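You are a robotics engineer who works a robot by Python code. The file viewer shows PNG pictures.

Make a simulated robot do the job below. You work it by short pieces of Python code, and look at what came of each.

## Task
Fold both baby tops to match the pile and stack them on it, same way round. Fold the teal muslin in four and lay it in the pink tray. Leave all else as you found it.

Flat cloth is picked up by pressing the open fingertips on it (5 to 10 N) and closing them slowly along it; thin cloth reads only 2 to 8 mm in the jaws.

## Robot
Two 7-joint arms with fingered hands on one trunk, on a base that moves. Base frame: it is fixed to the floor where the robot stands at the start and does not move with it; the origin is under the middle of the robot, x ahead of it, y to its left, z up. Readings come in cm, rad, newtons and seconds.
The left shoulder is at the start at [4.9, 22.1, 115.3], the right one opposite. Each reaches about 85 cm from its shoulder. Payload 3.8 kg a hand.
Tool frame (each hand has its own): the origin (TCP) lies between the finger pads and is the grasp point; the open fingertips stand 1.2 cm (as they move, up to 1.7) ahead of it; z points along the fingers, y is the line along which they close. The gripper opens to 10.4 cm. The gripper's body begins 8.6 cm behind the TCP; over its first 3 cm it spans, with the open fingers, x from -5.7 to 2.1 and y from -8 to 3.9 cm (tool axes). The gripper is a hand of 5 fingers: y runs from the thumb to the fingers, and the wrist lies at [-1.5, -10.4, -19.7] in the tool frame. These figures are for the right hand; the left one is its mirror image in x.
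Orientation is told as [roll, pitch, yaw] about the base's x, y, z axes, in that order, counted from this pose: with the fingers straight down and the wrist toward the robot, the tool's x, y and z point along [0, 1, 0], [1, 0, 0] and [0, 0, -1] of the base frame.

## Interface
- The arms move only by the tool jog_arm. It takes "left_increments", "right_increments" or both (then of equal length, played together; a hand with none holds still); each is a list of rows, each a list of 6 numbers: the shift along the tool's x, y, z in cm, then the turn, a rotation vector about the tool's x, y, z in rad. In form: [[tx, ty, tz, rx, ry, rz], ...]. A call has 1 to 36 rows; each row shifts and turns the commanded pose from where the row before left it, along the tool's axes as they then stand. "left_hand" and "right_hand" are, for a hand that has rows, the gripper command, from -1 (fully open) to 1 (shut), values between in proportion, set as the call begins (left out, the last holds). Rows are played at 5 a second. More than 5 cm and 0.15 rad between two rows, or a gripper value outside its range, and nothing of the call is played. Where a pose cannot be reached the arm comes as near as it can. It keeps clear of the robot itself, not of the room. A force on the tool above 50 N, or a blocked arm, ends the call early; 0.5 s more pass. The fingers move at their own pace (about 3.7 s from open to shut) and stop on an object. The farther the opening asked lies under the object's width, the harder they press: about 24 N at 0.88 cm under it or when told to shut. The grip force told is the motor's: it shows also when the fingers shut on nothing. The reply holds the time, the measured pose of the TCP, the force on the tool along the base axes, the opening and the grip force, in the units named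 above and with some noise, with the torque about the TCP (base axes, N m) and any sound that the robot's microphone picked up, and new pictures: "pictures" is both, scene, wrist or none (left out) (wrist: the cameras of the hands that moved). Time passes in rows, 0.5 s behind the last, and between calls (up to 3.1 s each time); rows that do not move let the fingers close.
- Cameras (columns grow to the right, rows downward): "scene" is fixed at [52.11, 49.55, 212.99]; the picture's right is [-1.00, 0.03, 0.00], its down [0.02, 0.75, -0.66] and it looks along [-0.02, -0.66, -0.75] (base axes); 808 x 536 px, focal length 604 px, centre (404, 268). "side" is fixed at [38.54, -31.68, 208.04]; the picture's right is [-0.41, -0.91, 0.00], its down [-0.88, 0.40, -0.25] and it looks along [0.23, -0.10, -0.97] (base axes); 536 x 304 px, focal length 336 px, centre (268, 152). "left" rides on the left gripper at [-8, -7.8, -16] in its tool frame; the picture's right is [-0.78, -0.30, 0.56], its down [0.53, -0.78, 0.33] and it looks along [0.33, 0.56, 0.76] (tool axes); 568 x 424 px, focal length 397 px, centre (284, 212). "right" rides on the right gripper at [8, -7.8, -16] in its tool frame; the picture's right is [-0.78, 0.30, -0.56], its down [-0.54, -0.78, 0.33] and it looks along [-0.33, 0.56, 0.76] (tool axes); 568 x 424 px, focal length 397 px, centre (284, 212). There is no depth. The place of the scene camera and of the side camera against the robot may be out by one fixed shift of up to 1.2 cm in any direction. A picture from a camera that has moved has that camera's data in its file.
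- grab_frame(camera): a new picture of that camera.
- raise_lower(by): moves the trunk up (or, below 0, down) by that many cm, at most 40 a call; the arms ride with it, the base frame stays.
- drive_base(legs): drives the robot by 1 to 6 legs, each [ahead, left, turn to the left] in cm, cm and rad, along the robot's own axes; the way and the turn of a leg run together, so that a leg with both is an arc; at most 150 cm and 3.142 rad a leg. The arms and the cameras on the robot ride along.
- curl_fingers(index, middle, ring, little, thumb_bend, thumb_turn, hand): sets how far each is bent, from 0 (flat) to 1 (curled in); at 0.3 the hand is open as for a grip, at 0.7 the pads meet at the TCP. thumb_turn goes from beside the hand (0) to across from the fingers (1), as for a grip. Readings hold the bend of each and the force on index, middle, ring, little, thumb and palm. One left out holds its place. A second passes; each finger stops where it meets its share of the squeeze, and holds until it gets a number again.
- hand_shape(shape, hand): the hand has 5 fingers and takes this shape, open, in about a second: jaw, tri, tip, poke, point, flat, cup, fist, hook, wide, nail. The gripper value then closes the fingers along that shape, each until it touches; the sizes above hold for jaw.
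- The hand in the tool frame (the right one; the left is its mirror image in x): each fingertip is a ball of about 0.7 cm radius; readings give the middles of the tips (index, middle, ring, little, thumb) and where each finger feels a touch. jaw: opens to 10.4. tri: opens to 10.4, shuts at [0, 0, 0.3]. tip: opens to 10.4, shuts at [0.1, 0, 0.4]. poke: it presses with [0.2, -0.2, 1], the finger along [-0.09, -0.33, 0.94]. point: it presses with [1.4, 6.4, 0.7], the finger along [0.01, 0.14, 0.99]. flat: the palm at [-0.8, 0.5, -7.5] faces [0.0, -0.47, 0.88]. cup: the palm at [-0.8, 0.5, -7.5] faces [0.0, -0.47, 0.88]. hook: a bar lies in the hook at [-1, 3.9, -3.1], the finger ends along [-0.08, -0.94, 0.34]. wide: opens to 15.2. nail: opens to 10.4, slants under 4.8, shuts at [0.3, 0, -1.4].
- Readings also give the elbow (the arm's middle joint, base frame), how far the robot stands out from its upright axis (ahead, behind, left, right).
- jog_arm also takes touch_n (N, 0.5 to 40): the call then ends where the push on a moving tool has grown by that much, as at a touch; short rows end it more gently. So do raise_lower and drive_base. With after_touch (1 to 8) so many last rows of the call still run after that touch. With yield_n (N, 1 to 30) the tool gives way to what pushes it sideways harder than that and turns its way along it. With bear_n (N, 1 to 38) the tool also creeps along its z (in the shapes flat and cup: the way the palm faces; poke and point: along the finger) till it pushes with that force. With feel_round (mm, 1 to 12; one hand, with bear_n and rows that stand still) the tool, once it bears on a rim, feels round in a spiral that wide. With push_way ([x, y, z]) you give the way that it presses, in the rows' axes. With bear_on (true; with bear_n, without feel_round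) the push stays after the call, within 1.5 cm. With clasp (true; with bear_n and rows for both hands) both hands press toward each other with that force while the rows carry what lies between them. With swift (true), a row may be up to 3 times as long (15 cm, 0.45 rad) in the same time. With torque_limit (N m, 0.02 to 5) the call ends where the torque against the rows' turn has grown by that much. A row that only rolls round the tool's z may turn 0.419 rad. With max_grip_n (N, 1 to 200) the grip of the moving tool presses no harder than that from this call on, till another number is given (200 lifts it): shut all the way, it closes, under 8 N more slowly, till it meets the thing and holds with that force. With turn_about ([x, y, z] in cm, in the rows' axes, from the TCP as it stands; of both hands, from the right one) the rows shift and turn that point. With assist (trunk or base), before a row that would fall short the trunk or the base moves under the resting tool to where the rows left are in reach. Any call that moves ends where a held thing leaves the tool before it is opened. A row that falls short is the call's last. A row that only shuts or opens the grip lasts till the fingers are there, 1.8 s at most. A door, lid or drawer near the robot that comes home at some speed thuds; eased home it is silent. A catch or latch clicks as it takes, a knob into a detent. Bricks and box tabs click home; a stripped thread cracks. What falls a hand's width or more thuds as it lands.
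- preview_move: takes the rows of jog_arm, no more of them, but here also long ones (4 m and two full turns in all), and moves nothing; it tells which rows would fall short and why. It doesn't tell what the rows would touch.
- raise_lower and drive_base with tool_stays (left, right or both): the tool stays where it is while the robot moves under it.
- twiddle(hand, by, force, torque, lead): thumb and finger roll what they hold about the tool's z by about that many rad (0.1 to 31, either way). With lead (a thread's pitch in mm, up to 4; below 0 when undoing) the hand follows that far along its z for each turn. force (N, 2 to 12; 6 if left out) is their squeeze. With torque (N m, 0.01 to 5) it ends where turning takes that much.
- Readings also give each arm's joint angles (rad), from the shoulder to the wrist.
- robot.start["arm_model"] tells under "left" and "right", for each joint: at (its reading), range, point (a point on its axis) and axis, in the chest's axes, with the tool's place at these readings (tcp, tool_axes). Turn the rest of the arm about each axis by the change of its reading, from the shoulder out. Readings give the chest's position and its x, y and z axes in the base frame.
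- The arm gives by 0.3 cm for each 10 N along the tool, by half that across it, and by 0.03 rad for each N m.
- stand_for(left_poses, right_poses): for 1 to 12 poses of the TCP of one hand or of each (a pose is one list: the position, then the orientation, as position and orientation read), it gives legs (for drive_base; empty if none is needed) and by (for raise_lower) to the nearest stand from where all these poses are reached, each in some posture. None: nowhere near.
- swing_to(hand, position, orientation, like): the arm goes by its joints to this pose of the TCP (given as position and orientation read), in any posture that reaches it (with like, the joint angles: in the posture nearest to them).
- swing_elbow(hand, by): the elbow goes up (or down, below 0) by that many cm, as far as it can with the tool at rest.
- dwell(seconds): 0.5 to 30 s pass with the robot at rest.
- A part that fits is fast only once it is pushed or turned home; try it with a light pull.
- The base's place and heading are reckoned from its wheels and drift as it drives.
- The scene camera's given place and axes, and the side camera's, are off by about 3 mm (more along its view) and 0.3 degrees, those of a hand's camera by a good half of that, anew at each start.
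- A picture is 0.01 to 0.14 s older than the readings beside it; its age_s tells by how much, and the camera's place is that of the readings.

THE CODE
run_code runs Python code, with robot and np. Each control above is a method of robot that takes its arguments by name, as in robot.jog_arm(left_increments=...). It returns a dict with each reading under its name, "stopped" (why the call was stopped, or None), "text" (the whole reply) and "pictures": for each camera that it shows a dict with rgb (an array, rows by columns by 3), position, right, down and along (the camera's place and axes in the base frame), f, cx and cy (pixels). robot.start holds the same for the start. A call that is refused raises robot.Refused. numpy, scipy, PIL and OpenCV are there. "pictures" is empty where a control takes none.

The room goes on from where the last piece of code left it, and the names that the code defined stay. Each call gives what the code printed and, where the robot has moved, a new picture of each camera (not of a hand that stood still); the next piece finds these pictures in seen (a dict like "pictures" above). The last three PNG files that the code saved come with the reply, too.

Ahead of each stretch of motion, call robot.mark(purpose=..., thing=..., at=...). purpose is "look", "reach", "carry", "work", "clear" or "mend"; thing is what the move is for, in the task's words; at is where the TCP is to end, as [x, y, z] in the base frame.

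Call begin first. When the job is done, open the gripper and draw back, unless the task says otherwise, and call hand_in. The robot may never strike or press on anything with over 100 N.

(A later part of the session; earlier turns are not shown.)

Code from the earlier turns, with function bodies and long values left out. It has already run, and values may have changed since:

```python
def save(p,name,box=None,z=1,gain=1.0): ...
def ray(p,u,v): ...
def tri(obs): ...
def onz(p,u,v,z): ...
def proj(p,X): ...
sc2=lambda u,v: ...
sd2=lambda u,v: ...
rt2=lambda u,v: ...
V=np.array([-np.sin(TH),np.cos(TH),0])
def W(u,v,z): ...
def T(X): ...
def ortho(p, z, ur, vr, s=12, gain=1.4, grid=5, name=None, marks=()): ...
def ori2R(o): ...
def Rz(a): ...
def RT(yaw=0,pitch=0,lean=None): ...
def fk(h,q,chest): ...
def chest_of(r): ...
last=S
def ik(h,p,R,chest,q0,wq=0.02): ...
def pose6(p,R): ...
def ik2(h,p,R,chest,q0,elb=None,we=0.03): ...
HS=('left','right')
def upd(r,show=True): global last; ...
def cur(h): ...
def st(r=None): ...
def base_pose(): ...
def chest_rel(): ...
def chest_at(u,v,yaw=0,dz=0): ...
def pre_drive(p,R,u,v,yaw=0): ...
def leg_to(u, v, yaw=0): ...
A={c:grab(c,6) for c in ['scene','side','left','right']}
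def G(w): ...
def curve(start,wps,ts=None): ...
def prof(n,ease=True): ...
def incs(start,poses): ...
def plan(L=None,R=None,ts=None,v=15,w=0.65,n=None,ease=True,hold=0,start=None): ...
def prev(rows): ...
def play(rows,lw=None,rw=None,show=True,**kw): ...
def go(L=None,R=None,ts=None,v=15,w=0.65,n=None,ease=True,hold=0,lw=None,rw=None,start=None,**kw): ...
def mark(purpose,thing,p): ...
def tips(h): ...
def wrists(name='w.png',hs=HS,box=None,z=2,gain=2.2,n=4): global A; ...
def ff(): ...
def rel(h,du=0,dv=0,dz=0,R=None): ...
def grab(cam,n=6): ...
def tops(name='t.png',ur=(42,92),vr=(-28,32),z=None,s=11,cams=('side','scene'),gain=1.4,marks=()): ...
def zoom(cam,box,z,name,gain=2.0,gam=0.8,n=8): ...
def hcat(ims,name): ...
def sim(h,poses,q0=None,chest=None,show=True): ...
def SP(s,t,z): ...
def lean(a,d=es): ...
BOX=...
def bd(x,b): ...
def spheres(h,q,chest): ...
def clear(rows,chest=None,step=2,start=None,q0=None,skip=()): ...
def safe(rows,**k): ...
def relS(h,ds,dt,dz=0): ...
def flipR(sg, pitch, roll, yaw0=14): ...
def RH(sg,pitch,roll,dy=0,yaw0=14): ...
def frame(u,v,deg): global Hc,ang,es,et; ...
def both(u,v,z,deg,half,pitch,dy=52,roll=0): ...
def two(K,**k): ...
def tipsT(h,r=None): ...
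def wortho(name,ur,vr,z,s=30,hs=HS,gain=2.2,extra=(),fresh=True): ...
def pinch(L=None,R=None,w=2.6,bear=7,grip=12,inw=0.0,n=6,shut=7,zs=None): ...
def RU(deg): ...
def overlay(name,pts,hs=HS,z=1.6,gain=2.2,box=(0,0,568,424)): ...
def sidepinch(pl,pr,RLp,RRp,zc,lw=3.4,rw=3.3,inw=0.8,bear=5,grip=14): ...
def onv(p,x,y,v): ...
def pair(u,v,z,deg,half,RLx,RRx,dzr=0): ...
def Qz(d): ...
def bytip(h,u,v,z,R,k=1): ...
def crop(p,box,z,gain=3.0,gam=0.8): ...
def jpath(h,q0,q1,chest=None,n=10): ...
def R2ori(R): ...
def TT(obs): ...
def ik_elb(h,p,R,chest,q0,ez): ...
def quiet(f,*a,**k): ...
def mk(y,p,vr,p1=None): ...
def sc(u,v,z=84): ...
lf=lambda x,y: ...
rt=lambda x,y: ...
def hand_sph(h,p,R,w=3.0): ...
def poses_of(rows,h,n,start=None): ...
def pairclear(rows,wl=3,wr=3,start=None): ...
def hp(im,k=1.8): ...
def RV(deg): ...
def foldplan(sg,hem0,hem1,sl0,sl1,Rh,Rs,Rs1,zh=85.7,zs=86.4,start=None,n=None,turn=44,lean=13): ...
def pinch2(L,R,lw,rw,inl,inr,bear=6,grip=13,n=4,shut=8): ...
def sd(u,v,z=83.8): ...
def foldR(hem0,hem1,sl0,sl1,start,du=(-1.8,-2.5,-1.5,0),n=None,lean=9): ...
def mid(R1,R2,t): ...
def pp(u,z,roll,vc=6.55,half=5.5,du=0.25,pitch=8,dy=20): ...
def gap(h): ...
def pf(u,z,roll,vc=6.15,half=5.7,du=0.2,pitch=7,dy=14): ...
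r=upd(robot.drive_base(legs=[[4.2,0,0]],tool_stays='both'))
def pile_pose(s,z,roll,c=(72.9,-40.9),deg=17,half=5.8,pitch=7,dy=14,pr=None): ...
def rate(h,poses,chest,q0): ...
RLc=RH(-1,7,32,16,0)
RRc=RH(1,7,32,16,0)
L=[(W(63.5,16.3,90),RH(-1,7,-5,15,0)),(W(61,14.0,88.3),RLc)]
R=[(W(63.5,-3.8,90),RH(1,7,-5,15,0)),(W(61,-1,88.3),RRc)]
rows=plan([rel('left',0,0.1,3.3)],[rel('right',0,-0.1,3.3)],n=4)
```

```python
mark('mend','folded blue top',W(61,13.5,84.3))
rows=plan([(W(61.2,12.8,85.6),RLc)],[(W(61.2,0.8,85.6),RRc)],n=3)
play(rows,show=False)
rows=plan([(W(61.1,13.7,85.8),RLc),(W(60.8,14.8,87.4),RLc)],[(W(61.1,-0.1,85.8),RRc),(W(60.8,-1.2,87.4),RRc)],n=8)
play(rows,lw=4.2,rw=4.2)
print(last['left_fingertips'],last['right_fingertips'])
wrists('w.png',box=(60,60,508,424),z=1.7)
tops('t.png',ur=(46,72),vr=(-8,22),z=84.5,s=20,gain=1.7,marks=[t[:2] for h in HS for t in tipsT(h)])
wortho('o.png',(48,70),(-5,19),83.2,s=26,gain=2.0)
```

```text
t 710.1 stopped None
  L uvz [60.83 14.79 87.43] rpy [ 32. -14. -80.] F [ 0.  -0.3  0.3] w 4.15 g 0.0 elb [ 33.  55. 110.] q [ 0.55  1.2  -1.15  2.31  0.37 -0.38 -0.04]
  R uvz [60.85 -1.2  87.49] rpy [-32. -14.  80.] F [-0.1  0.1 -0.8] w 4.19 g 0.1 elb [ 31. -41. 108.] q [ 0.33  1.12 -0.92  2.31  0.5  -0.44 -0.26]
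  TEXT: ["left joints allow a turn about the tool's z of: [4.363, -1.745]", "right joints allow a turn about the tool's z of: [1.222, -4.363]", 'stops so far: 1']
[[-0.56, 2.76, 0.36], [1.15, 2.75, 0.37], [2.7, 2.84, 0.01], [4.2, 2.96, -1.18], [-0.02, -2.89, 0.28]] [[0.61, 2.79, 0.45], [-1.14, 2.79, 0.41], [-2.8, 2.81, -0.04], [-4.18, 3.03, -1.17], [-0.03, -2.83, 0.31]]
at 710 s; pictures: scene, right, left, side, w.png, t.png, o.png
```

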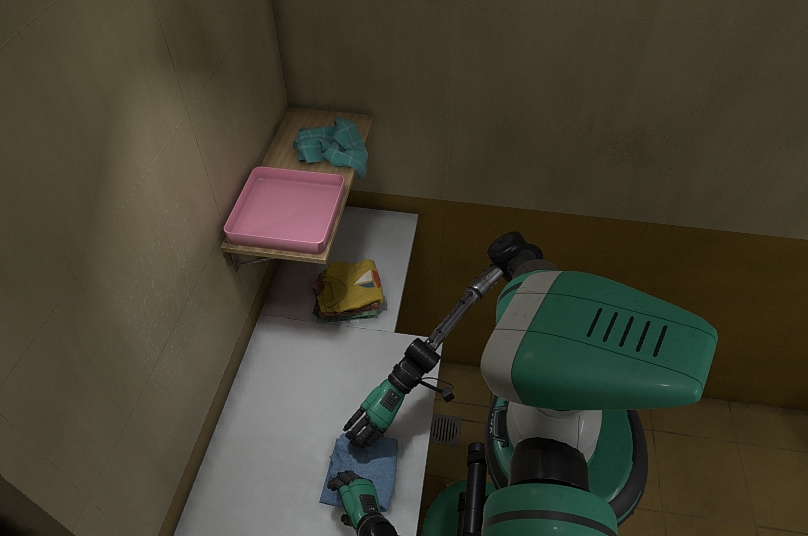

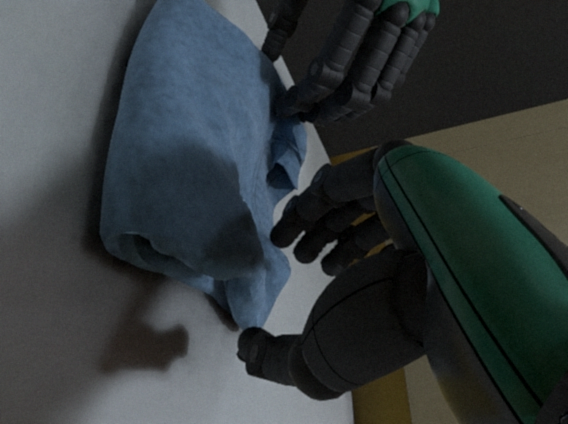

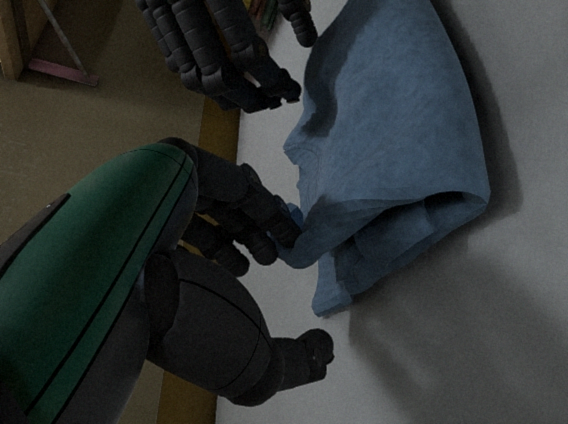

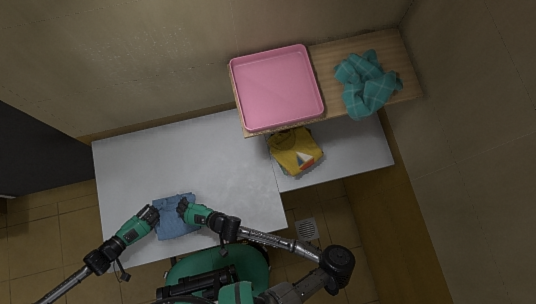

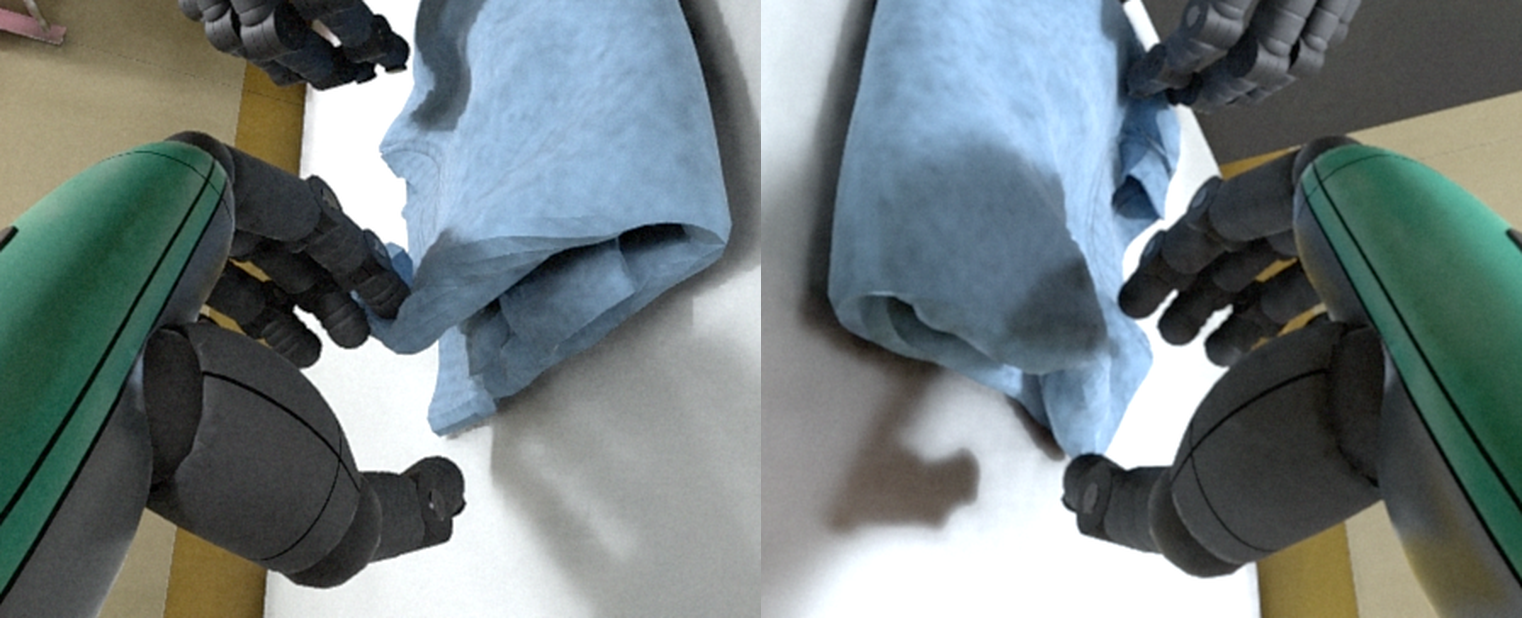

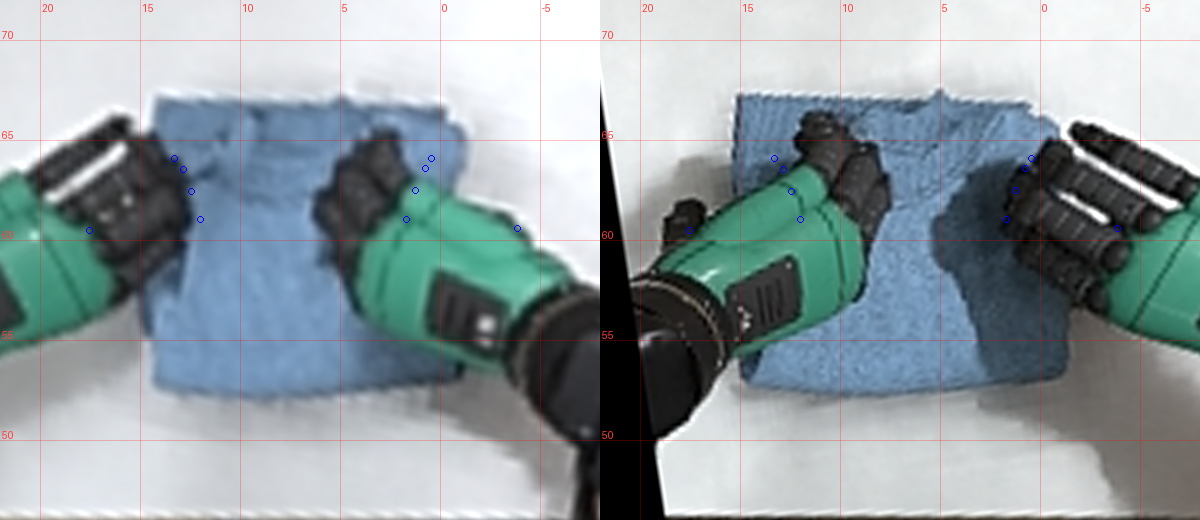

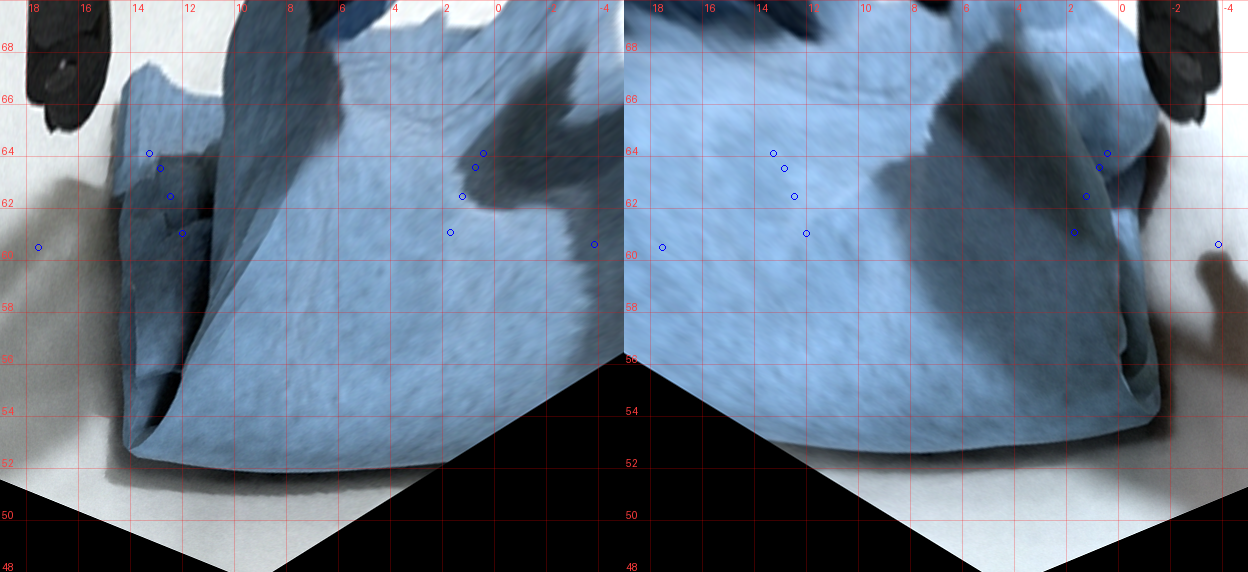

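```python
a=crop(grab('left',10),(210,150,400,330),4.5,2.6,0.75);b=crop(grab('right',10),(220,50,380,230),4.5,2.6,0.75)
hcat([a,b],'z.png')
print(last['left_finger forces'],last['left_touch'] if 'left_touch' in last else None)
print(r['text'][:1500])
```

```text
[0.0, 0.0, 0.0, 0.0, 0.0, 0.0] [None, None, None, None, [-0.24, -2.9, 1.17]]
clock: 688.2
left_position: [54.27, 2.64, 95.25]
left_orientation: [-0.428, -0.009, -1.476]
left_wrist_force: [0.3, 0.1, -0.3]
left_moment: [-0.04, 0.03, 0.0]
left_grip_width: 0.0
left_grip_force: 14.3
left_shape: jaw
left_bend: [0.66, 0.69, 0.72, 0.72, 0.32, 1.0]
left_finger forces: [0.0, 0.0, 0.0, 0.1, 0.0, 0.0]
left_fingertips: [[-0.65, 1.11, 0.45], [1.04, 0.64, 0.55], [2.74, -0.07, -0.04], [4.27, 0.27, -1.26], [-0.01, -0.39, 0.36]]
left_joint angles: [1.035, 1.042, -1.199, 2.157, 1.799, -1.054, -0.243]
left_elbow: [49.31, 44.22, 112.68]
right_position: [51.57, -9.49, 95.28]
right_orientation: [0.419, -0.011, 1.12]
right_wrist_force: [-0.1, 0.5, -0.9]
right_moment: [0.03, 0.0, 0.0]
right_grip_width: 0.0
right_grip_force: 14.5
right_shape: jaw
right_bend: [0.62, 0.7, 0.71, 0.71, 0.7, 1.0]
right_finger forces: [0.0, 0.0, 0.0, 0.0, 0.1, 0.0]
right_fingertips: [[0.67, 1.74, 0.39], [-1.04, 0.28, 0.54], [-2.71, 0.18, 0.17], [-4.34, 0.42, -1.23], [0.36, -0.05, 0.34]]
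right_joint angles: [0.764, 0.984, -0.904, 2.176, 1.696, -1.192, -0.23]
right_elbow: [31.1, -45.11, 108.89]
trunk travel left (down, up): [-29.1, 16.6]
robot x, y, heading: [23.19, 2.24, -0.181]
stands out: [42.0, 38.0, 53.0, 53.0]
chest position: [22.72, 2.4, 121.92]
chest axes: [[0.9807, -0.1809, -0.0744], [0.1814, 0.9834, 0.0], [0.0731, -0.0135, 0.9972]]
stops so far: 1
at 710 s; pictures: z.png
```

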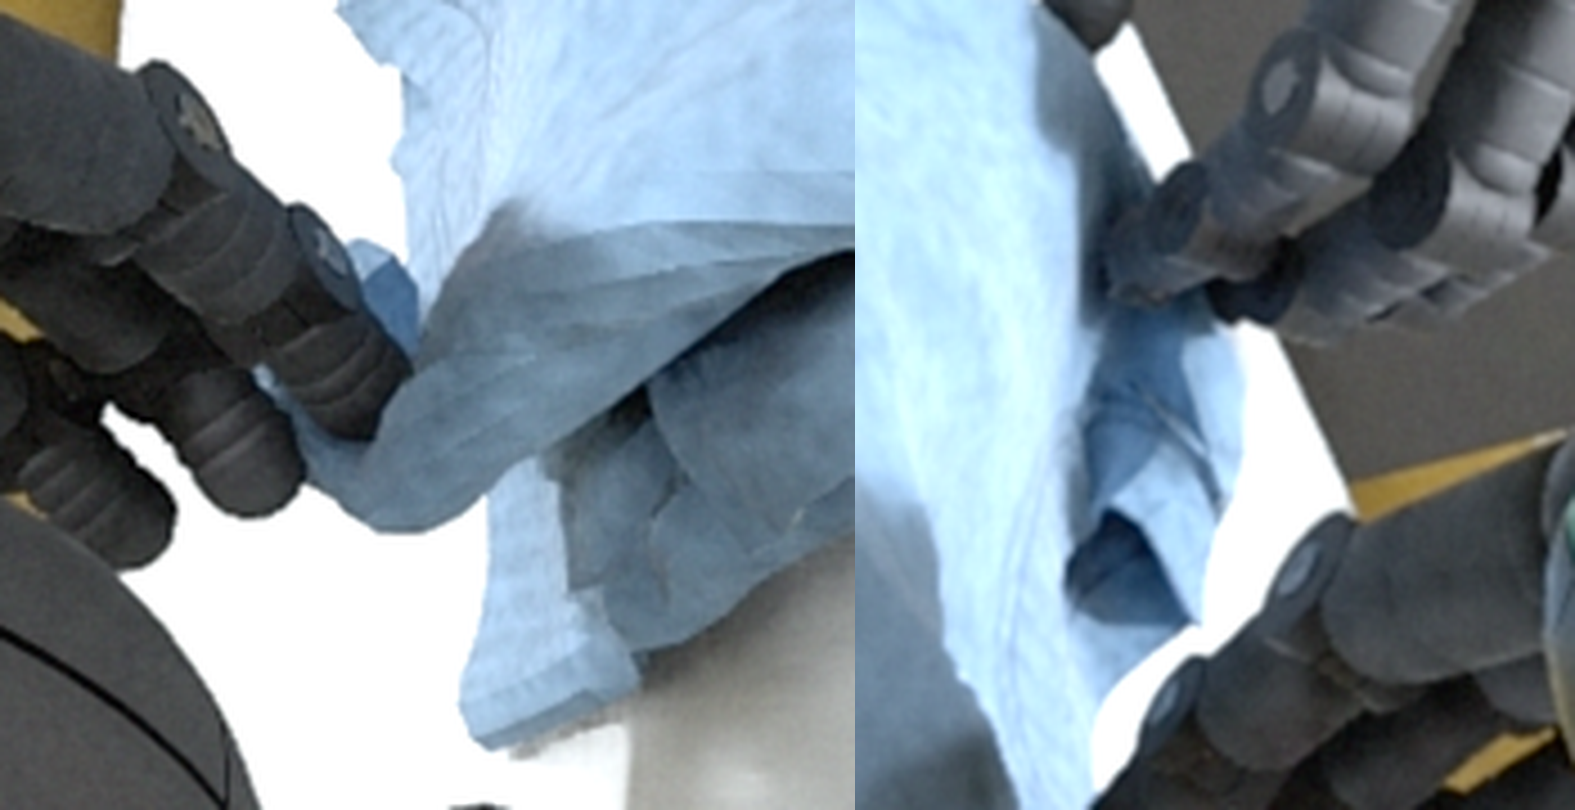

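```python
print(last['left_bend'])
b=last['left_bend']
r=upd(robot.curl_fingers(hand='left',index=b[0]+0.07,middle=b[1]-0.14,ring=b[2]-0.14,little=b[3]-0.14))
print(last['left_fingertips'])
wrists('w.png',box=(60,60,508,424),z=1.7)
```

```text
[0.53, 0.54, 0.54, 0.54, 0.54, 1.0]
t 711.4 stopped None
  L uvz [60.84 14.78 87.42] rpy [ 32. -14. -80.] F [ 0.3 -0.2  0.3] w 3.44 g 0.0 elb [ 33.  55. 110.] q [ 0.55  1.2  -1.15  2.31  0.37 -0.38 -0.04]
  R uvz [60.84 -1.19 87.46] rpy [-32. -14.  80.] F [ 0.   0.  -0.9] w 4.19 g 0.1 elb [ 31. -41. 108.] q [ 0.33  1.12 -0.92  2.31  0.5  -0.44 -0.26]
  TEXT: ['stops so far: 1']
[[-0.66, 1.95, 0.36], [1.14, 4.59, 0.42], [2.76, 4.65, 0.06], [4.07, 4.21, -1.35], [-0.02, -2.89, 0.28]]
at 711 s; pictures: scene, left, side, w.png
```

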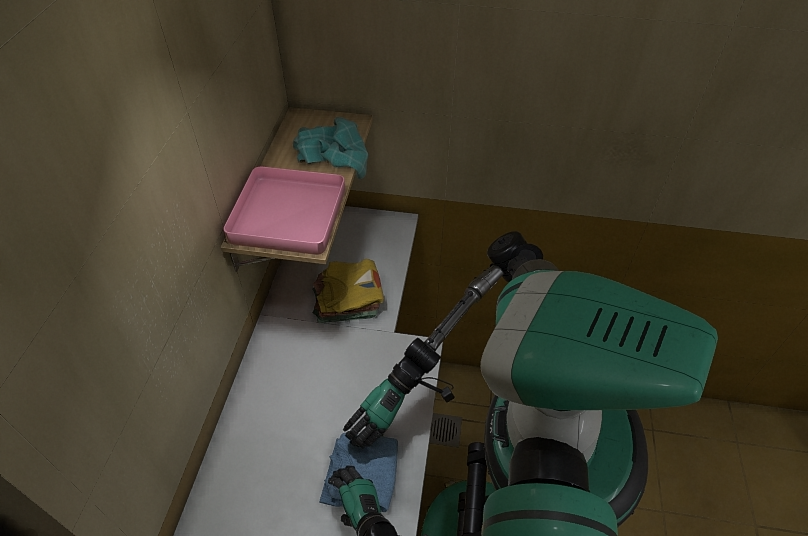

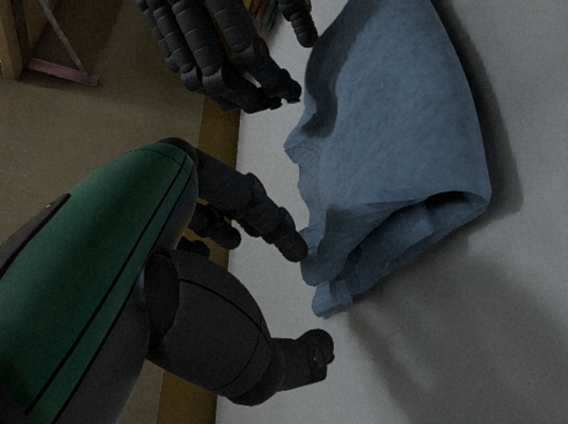

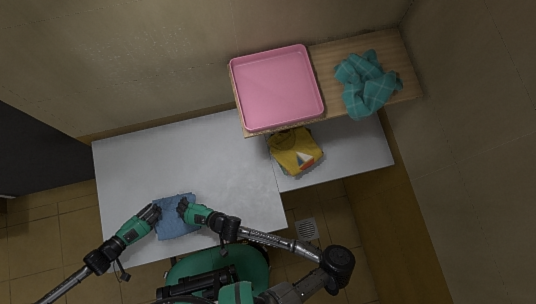

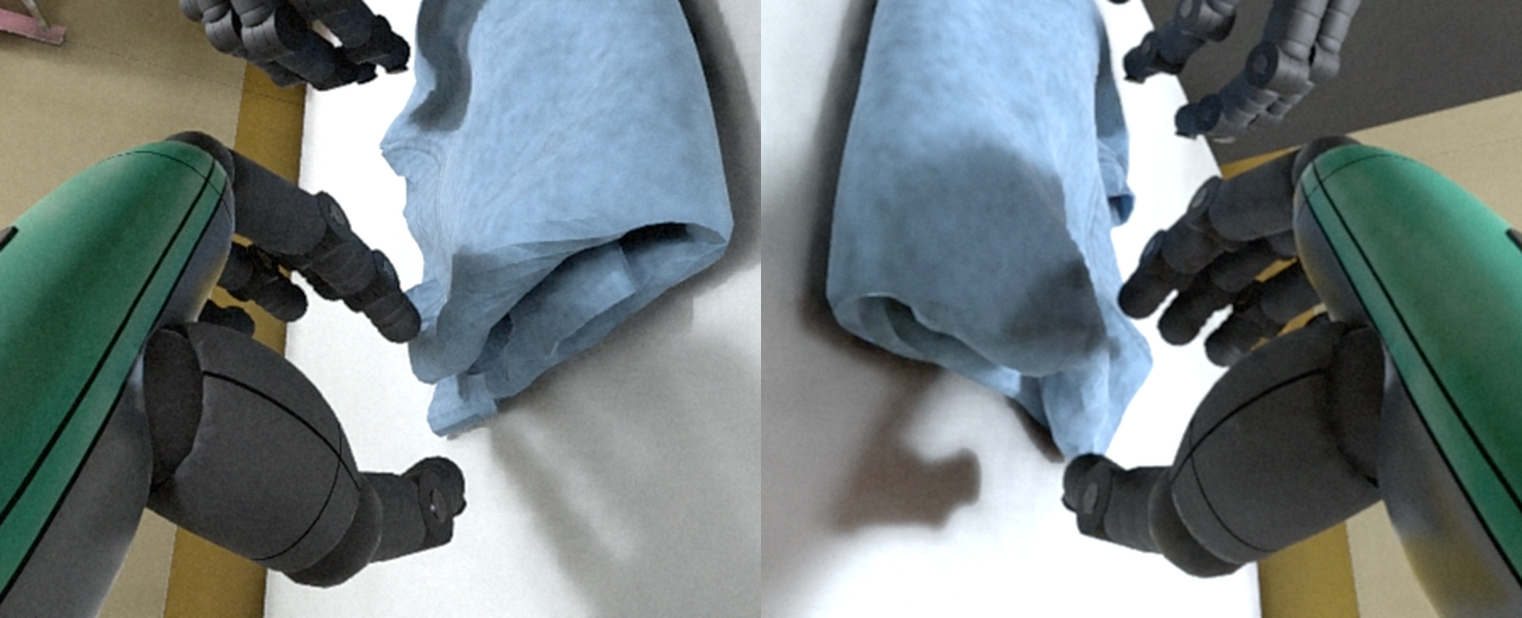

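```python
RLc=RH(-1,19,30,16,0);RRc=RH(1,19,30,16,0)
RC={'left':RLc,'right':RRc};MM={'left':-1,'right':1}
def tippos(h,p,R,w):
    m=MM[h];s=(w+1.4)/2
    return [T(p+R@np.array(x)).round(2) for x in ((0,-s,0.3),(m*0.6,s,0.4),(-m*1.1,s,0.4))]
def by_thumb(u,v,z,R,w): return W(u,v,z)-R@np.array([0,-(w+1.4)/2,0.3])
w0=4.2
P0={'left':by_thumb(60.0,15.25,83.75,RLc,w0),'right':by_thumb(60.0,-1.75,83.75,RRc,w0)}
for h in HS: print(h,T(P0[h]),tippos(h,P0[h],RC[h],w0))
rows=plan([(P0['left']+np.array([0,0,2.2])+0.4*V,RLc),(P0['left']+np.array([0,0,0.4]),RLc)],[(P0['right']+np.array([0,0,2.2])-0.4*V,RRc),(P0['right']+np.array([0,0,0.4]),RRc)],n=8)
print(pairclear(rows,4.2,4.2),safe(rows))
def plough(h,R,nrow=11,step=0.28,npl=5,extra=0.02):
    # thumb advances 'step' along tool y per row; keep it on the table: first it travels in (index stays), then it stands
    y=R[:,1];yh=y-np.array([0,0,y[2]]);out=[]
    for i in range(nrow):
        if i<npl: d=step*yh-np.array([0,0,step*y[2]+extra])
        elif i<9: d=-step*y*0.75-np.array([0,0,0.25*step*y[2]])
        else: d=np.zeros(3)
        out.append(list(R.T@d)+[0,0,0])
    return out
rr={h:plough(h,RC[h]) for h in HS}
st0={h:(P0[h]-np.array([0,0,0.39]),RC[h]) for h in HS}
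print(clear(rr,start=st0),pairclear(rr,2,2,start=st0))
for h in HS:
    p=st0[h][0]+RC[h]@np.array(rr[h])[:,:3].sum(0);print(T(p),tippos(h,p,RC[h],-0.8))
```

```text
left [60.01 12.8  85.14] [array([60.  , 15.25, 83.75]), array([59.91,  9.96, 85.69]), array([61.32, 10.43, 86.51])]
right [60.01  0.7  85.14] [array([60.  , -1.75, 83.75]), array([59.91,  3.54, 85.69]), array([61.32,  3.07, 86.51])]
 hand-hand (4.8, 'tip', 'tip', 6)
 clearance left {'table': (np.float64(3.5), 'thumb', 7)} ikerr 0.0
 clearance right {'table': (np.float64(3.5), 'thumb', 7)} ikerr 0.0
preview 8 rows: every row is in reach
left fingertips at the last pose, as now bent (base frame): [[60.8, -0.2, 85.8], [62.0, -2.4, 87.7], [63.3, -2.0, 88.8], [63.8, -1.0, 90.3], [61.7, 4.3, 84.1]]
right fingertips at the last pose, as now bent (base frame): [[59.6, -7.3, 86.1], [60.9, -8.0, 86.9], [61.9, -8.8, 88.0], [62.4, -9.5, 89.7], [58.7, -12.6, 84.1]]
4.8 True
 clearance left {'table': (np.float64(1.6), 'thumb', 10)} ikerr 0.0
 clearance right {'table': (np.float64(1.6), 'thumb', 10)} ikerr 0.0
 hand-hand (3.0, 'pip', 'pip', 4)
True 3.0
[60.05 12.29 83.61] [array([60.19, 12.47, 83.25]), array([59.79, 11.73, 83.13]), array([61.2 , 12.2 , 83.95])]
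[60.05  1.21 83.61] [array([60.19,  1.03, 83.25]), array([59.79,  1.77, 83.13]), array([61.2 ,  1.3 , 83.95])]
at 711 s; pictures: scene, side
```

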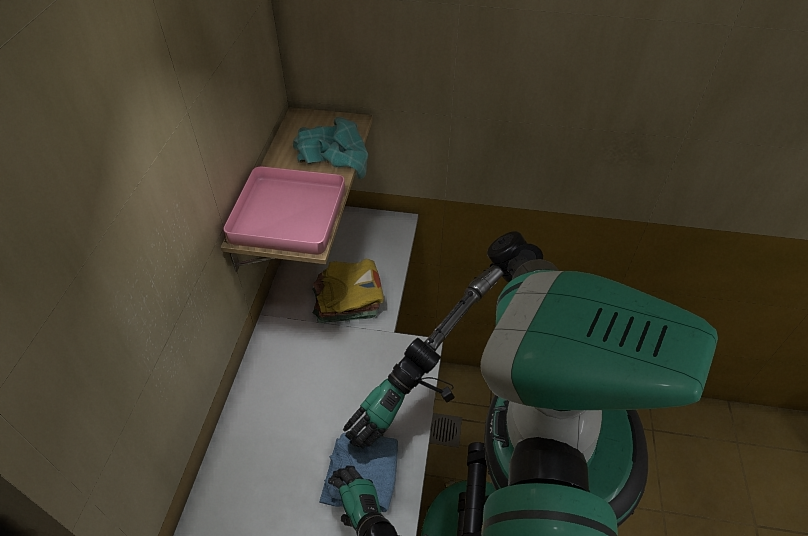

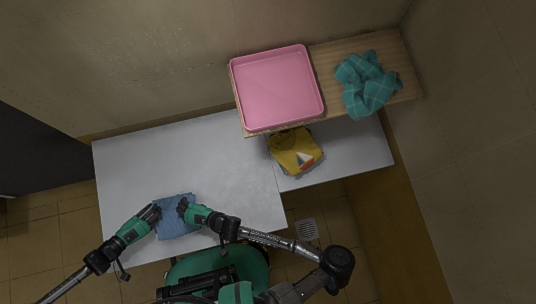

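```python
RLc=RH(-1,23,30,16,0);RRc=RH(1,23,30,16,0);RC={'left':RLc,'right':RRc}
P0={'left':by_thumb(60.3,15.4,83.6,RLc,w0),'right':by_thumb(60.3,-1.9,83.6,RRc,w0)}
rows=plan([(P0['left']+np.array([0,0,1.9])+0.2*V,RLc),(P0['left']+np.array([0,0,0.15]),RLc)],[(P0['right']+np.array([0,0,1.9])-0.2*V,RRc),(P0['right']+np.array([0,0,0.15]),RRc)],n=8)
print(pairclear(rows,4.2,4.2),safe(rows))
mark('reach','folded blue top',P0['left'])
play(rows,lw=4.2,rw=4.2,show=False)
play({h:[[0.]*6]*3 for h in HS},bear_n=6,show=False)
for h in HS: print(h,tipsT(h)[4],tipsT(h)[0],last[h+'_wrist_force'],last[h+'_finger forces'])
wrists('w0.png',box=(60,60,508,424),z=1.7)
rr={h:plough(h,RC[h])[:5]+[[0.]*6] for h in HS}
play(rr,bear_n=8,lw=1.4,rw=1.4,max_grip_n=14)
for h in HS: print(h,tipsT(h)[4],tipsT(h)[0],last[h+'_wrist_force'],last[h+'_finger forces'])
wrists('w.png',box=(60,60,508,424),z=1.7)
```

```text
hand-hand (5.4, 'tip', 'tip', 7)
 clearance left {'table': (np.float64(2.9), 'thumb', 7)} ikerr 0.0
 clearance right {'table': (np.float64(2.9), 'thumb', 7)} ikerr 0.0
preview 8 rows: every row is in reach
left fingertips at the last pose, as now bent (base frame): [[60.9, 0.0, 85.7], [62.0, -2.1, 87.7], [63.3, -1.7, 88.8], [63.9, -0.6, 90.2], [62.0, 4.4, 83.7]]
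right fingertips at the last pose, as now bent (base frame): [[59.6, -7.6, 86.0], [60.9, -8.3, 86.8], [62.0, -9.2, 87.9], [62.3, -9.9, 89.5], [58.9, -12.8, 83.7]]
5.4 True
left [60.42 15.2  83.64] [60.14 10.07 85.79] [-1.3, 0.5, 5.0] [0.1, 0.0, 0.1, 0.1, 4.0, 0.0]
right [60.45 -1.86 83.7 ] [60.09  3.33 85.81] [-0.2, -0.5, 2.9] [0.1, 0.0, 0.0, 0.0, 3.5, 0.0]
t 716.3 stopped None
  L uvz [60.67 11.46 84.06] rpy [ 33. -28. -88.] F [0.2 1.  4.4] w 1.24 g 3.7 elb [ 34.  53. 108.] q [ 0.57  1.11 -1.29  2.08  0.42  0.05 -0.15]
  R uvz [60.56  1.97 84.22] rpy [-33. -28.  89.] F [-0.7 -0.8  5.1] w 1.12 g 1.9 elb [ 34. -40. 108.] q [ 0.61  1.1  -1.33  2.08  0.76  0.04 -0.48]
  TEXT: ["left joints allow a turn about the tool's z of: [1.047, -1.222]", "right joints allow a turn about the tool's z of: [1.222, 0.0]", 'stops so far: 1']
left [60.7  12.   83.67] [60.44 10.04 84.09] [0.2, 1.0, 4.4] [0.0, 0.0, 0.0, 0.0, 0.5, 0.0]
right [60.71  1.11 83.68] [60.31  3.37 84.24] [-0.7, -0.8, 5.1] [0.0, 0.1, 0.0, 0.1, 2.5, 0.0]
at 716 s; pictures: scene, right, left, side, w0.png, w.png
```

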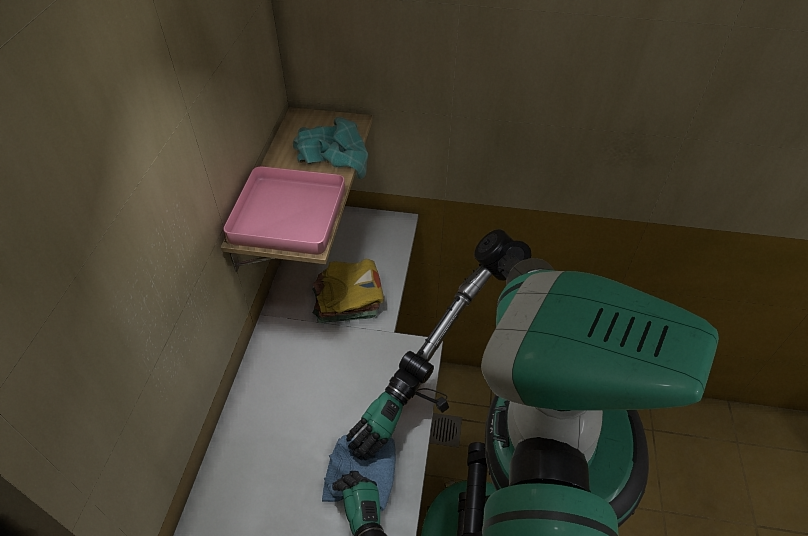

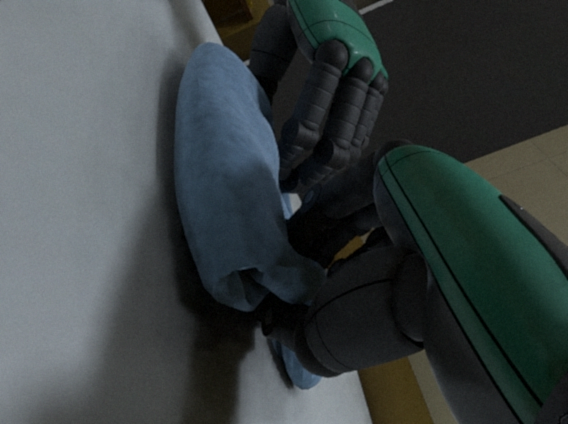

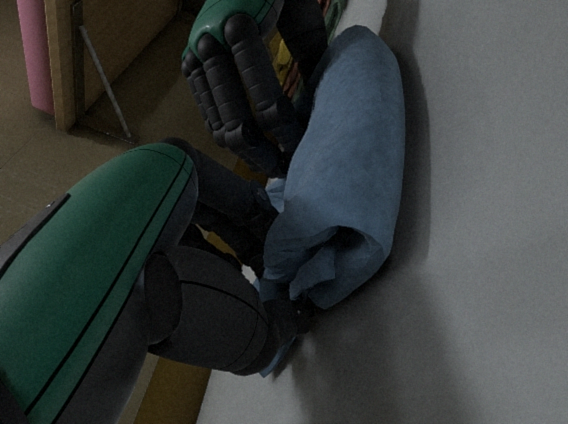

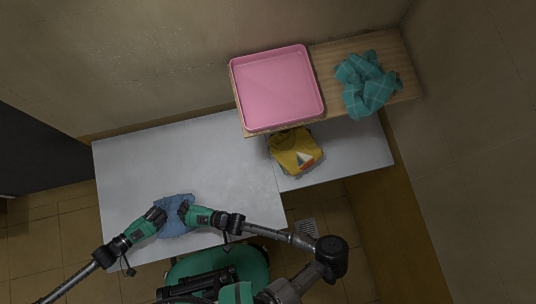

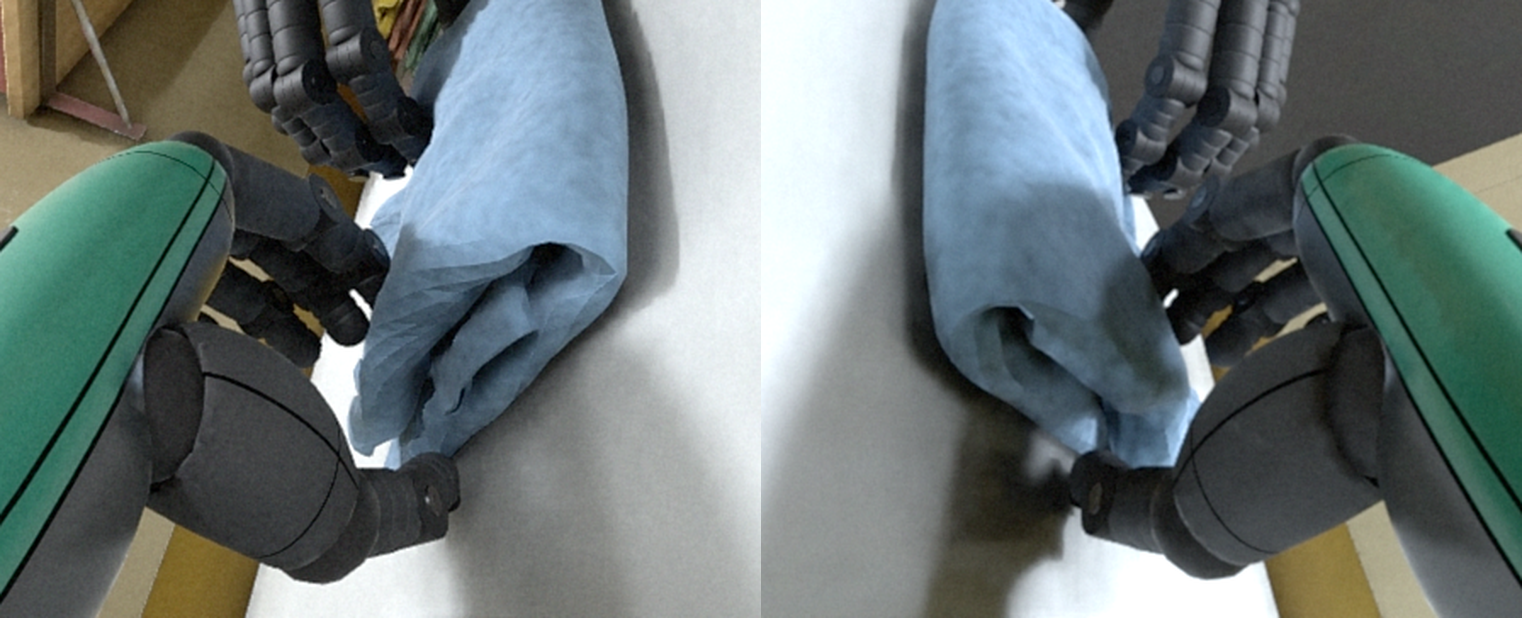

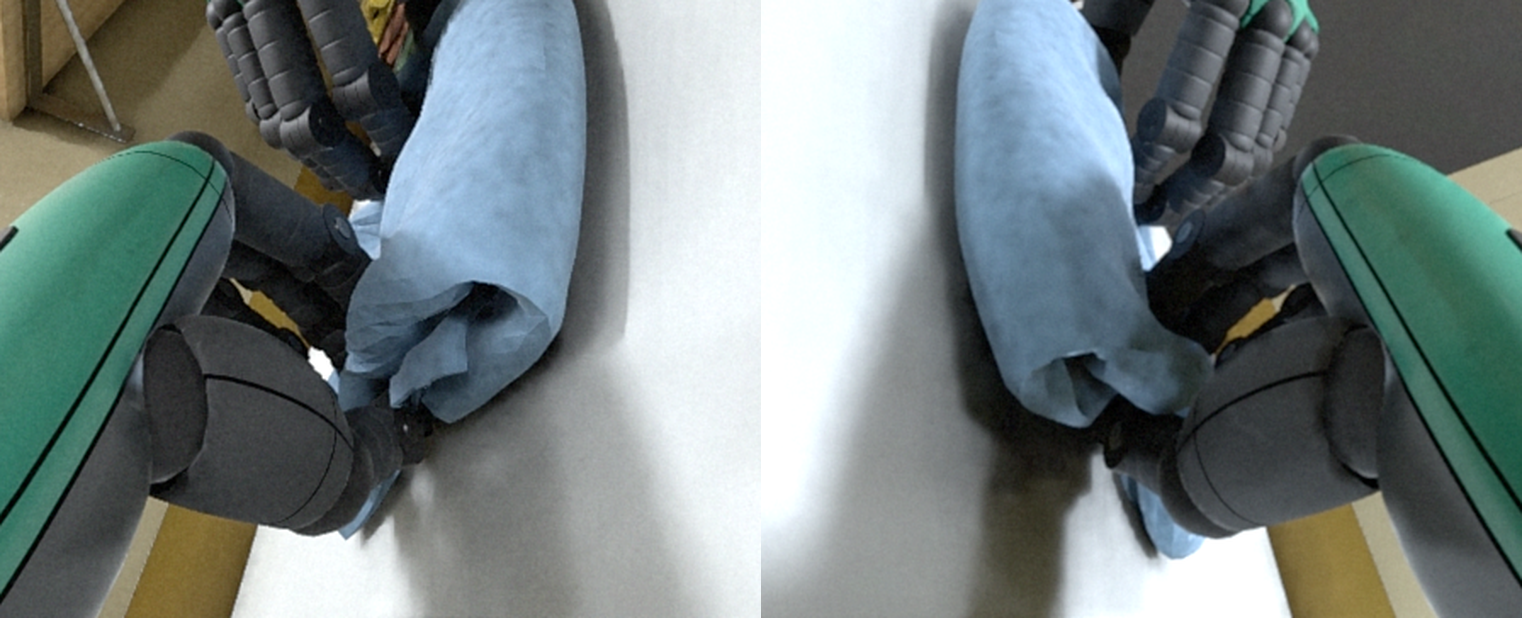

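```python
rr={h:[list(RC[h].T@(-0.12*RC[h][:,1]-np.array([0,0,0.02])))+[0,0,0]]*3+[[0.]*6]*3 for h in HS}
play(rr,bear_n=7,lw=0,rw=0,max_grip_n=16,show=False)
for h in HS: print(h,tipsT(h)[4],tipsT(h)[0],last[h+'_wrist_force'],gap(h))
mark('carry','folded blue top',W(75,-34,91))
rows=plan([rel('left',0,0.15,3.3)],[rel('right',0,-0.15,3.3)],n=4)
play(rows)
print(gap('left'),gap('right'))
wrists('w.png',box=(60,60,508,424),z=1.7)
```

```text
left [60.71 12.04 83.64] [60.46 10.22 83.97] [-0.6, -0.2, 9.2] (1.76, 16.2)
right [60.69  1.03 83.72] [60.33  3.21 84.14] [-0.3, 1.7, 9.1] (2.11, 15.9)
t 719.4 stopped None
  L uvz [60.88 11.82 86.75] rpy [ 33. -28. -88.] F [ 0.2 -0.7  0.4] w 0.71 g 16.2 elb [ 34.  54. 110.] q [ 0.65  1.16 -1.32  2.15  0.45  0.02 -0.11]
  R uvz [60.78  1.59 86.94] rpy [-33. -28.  89.] F [-0.1  0.3 -1. ] w 0.47 g 7.1 elb [ 34. -41. 110.] q [ 0.64  1.15 -1.31  2.15  0.78 -0.   -0.45]
  TEXT: ["left joints allow a turn about the tool's z of: [0.0, -1.222]", "right joints allow a turn about the tool's z of: [0.0, 0.0]", 'stops so far: 1']
(1.67, 16.2) (1.96, 7.1)
at 720 s; pictures: scene, right, left, side, w.png
```

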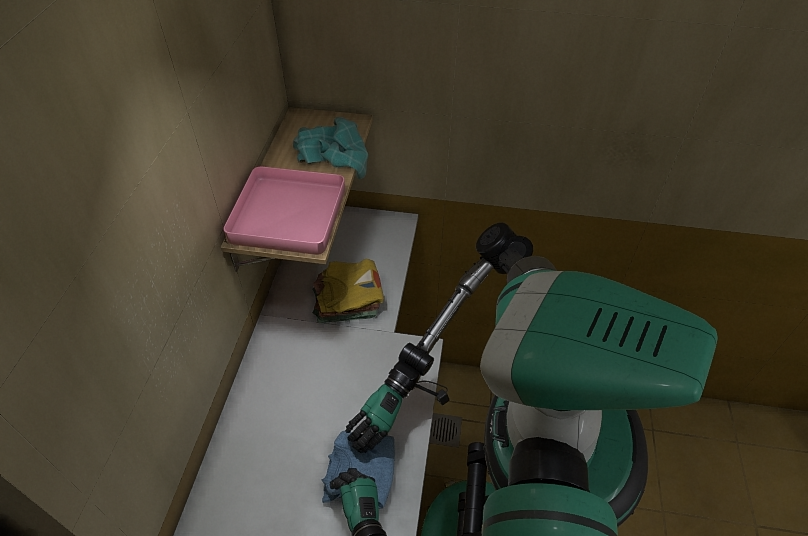

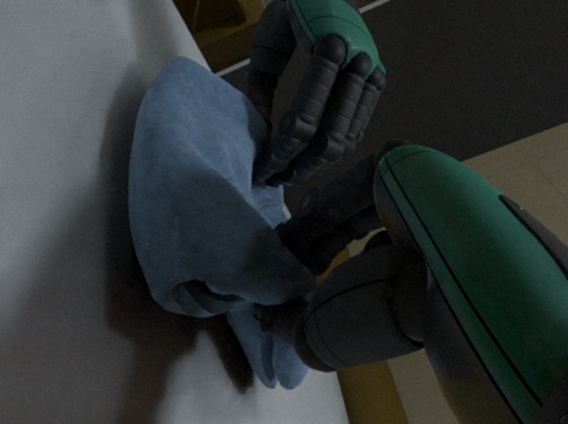

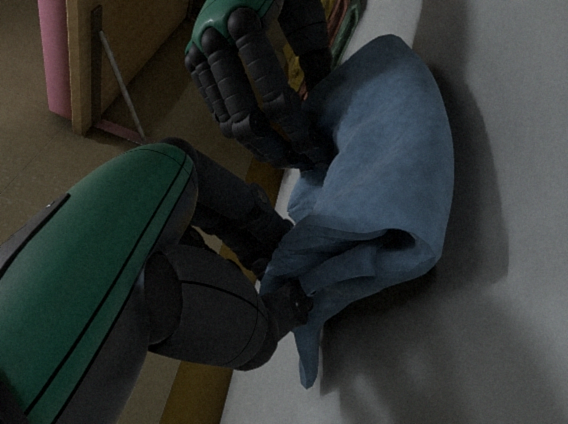

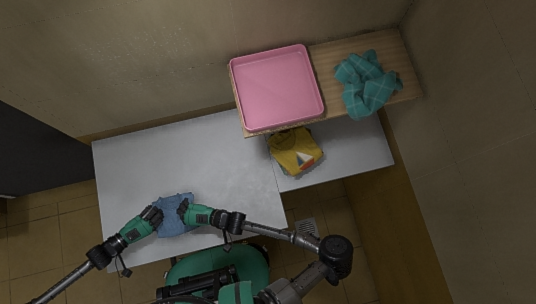

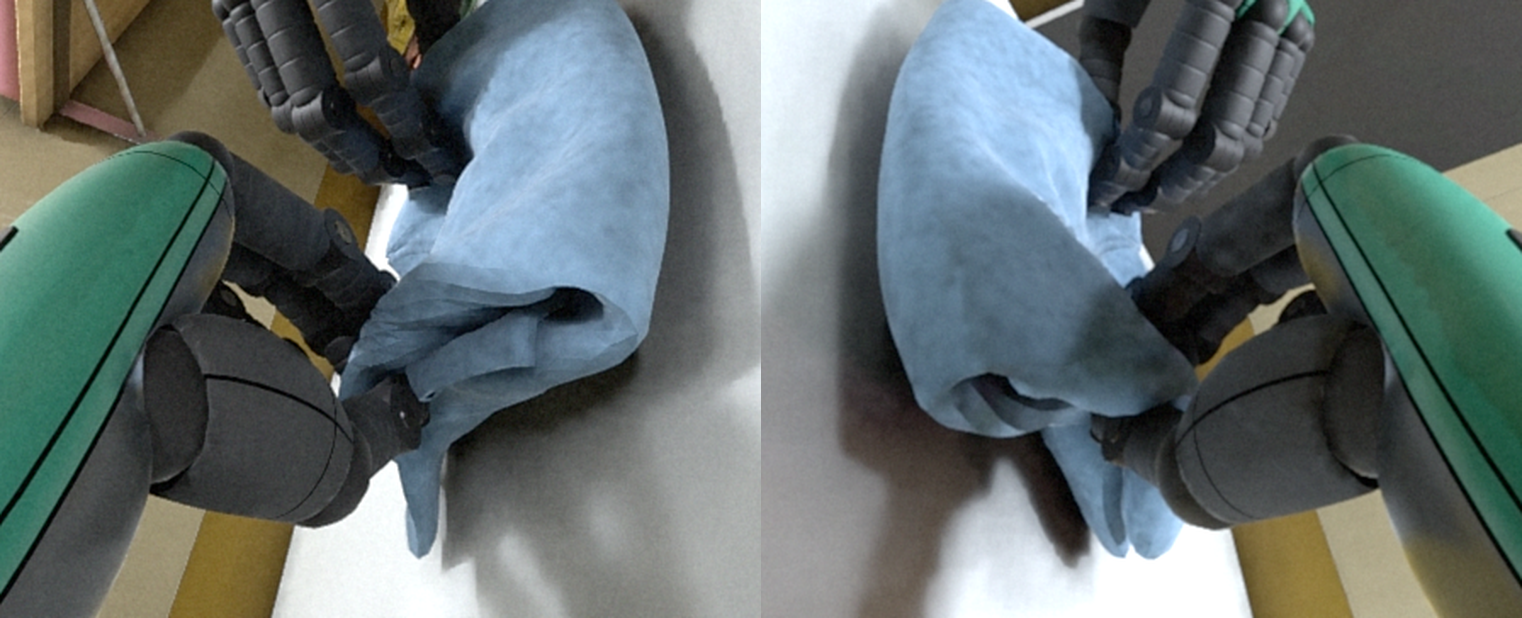

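```python
rows=plan([(W(60.8,11.9,94.5),RH(-1,19,30,16,0))],[(W(60.7,1.5,94.5),RH(1,19,30,16,0))],v=8)
print(safe(rows))
play(rows)
print(gap('left'),gap('right'))
wrists('w.png',box=(60,60,508,424),z=1.7)
tops('t.png',ur=(46,72),vr=(-8,22),z=92,s=20,gain=1.7)
```

```text
clearance left {} ikerr 0.0
 clearance right {} ikerr 0.0
preview 7 rows: every row is in reach
left fingertips at the last pose, as now bent (base frame): [[61.4, -0.6, 94.4], [62.8, -0.3, 95.2], [64.3, 0.5, 96.0], [65.0, 1.0, 97.8], [62.0, 1.2, 94.2]]
right fingertips at the last pose, as now bent (base frame): [[59.9, -8.2, 94.2], [61.2, -9.2, 95.0], [62.1, -10.5, 95.9], [62.6, -11.2, 97.6], [59.8, -10.3, 93.9]]
True
t 721.5 stopped None
  L uvz [60.79 11.9  94.47] rpy [ 32. -25. -86.] F [ 0.1 -0.2  0.1] w 0.71 g 15.8 elb [ 35.  56. 114.] q [ 0.89  1.27 -1.37  2.37  0.6  -0.19 -0.07]
  R uvz [60.7   1.49 94.48] rpy [-32. -25.  86.] F [ 0.2  0.  -1.7] w 0.47 g 7.4 elb [ 33. -42. 111.] q [ 0.59  1.22 -1.06  2.37  0.78 -0.27 -0.31]
  TEXT: ["left joints allow a turn about the tool's z of: [0.0, -1.745]", "right joints allow a turn about the tool's z of: [1.396, -4.538]", 'stops so far: 1']
(1.67, 15.8) (1.96, 7.4)
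at 722 s; pictures: scene, right, left, side, w.png, t.png
```

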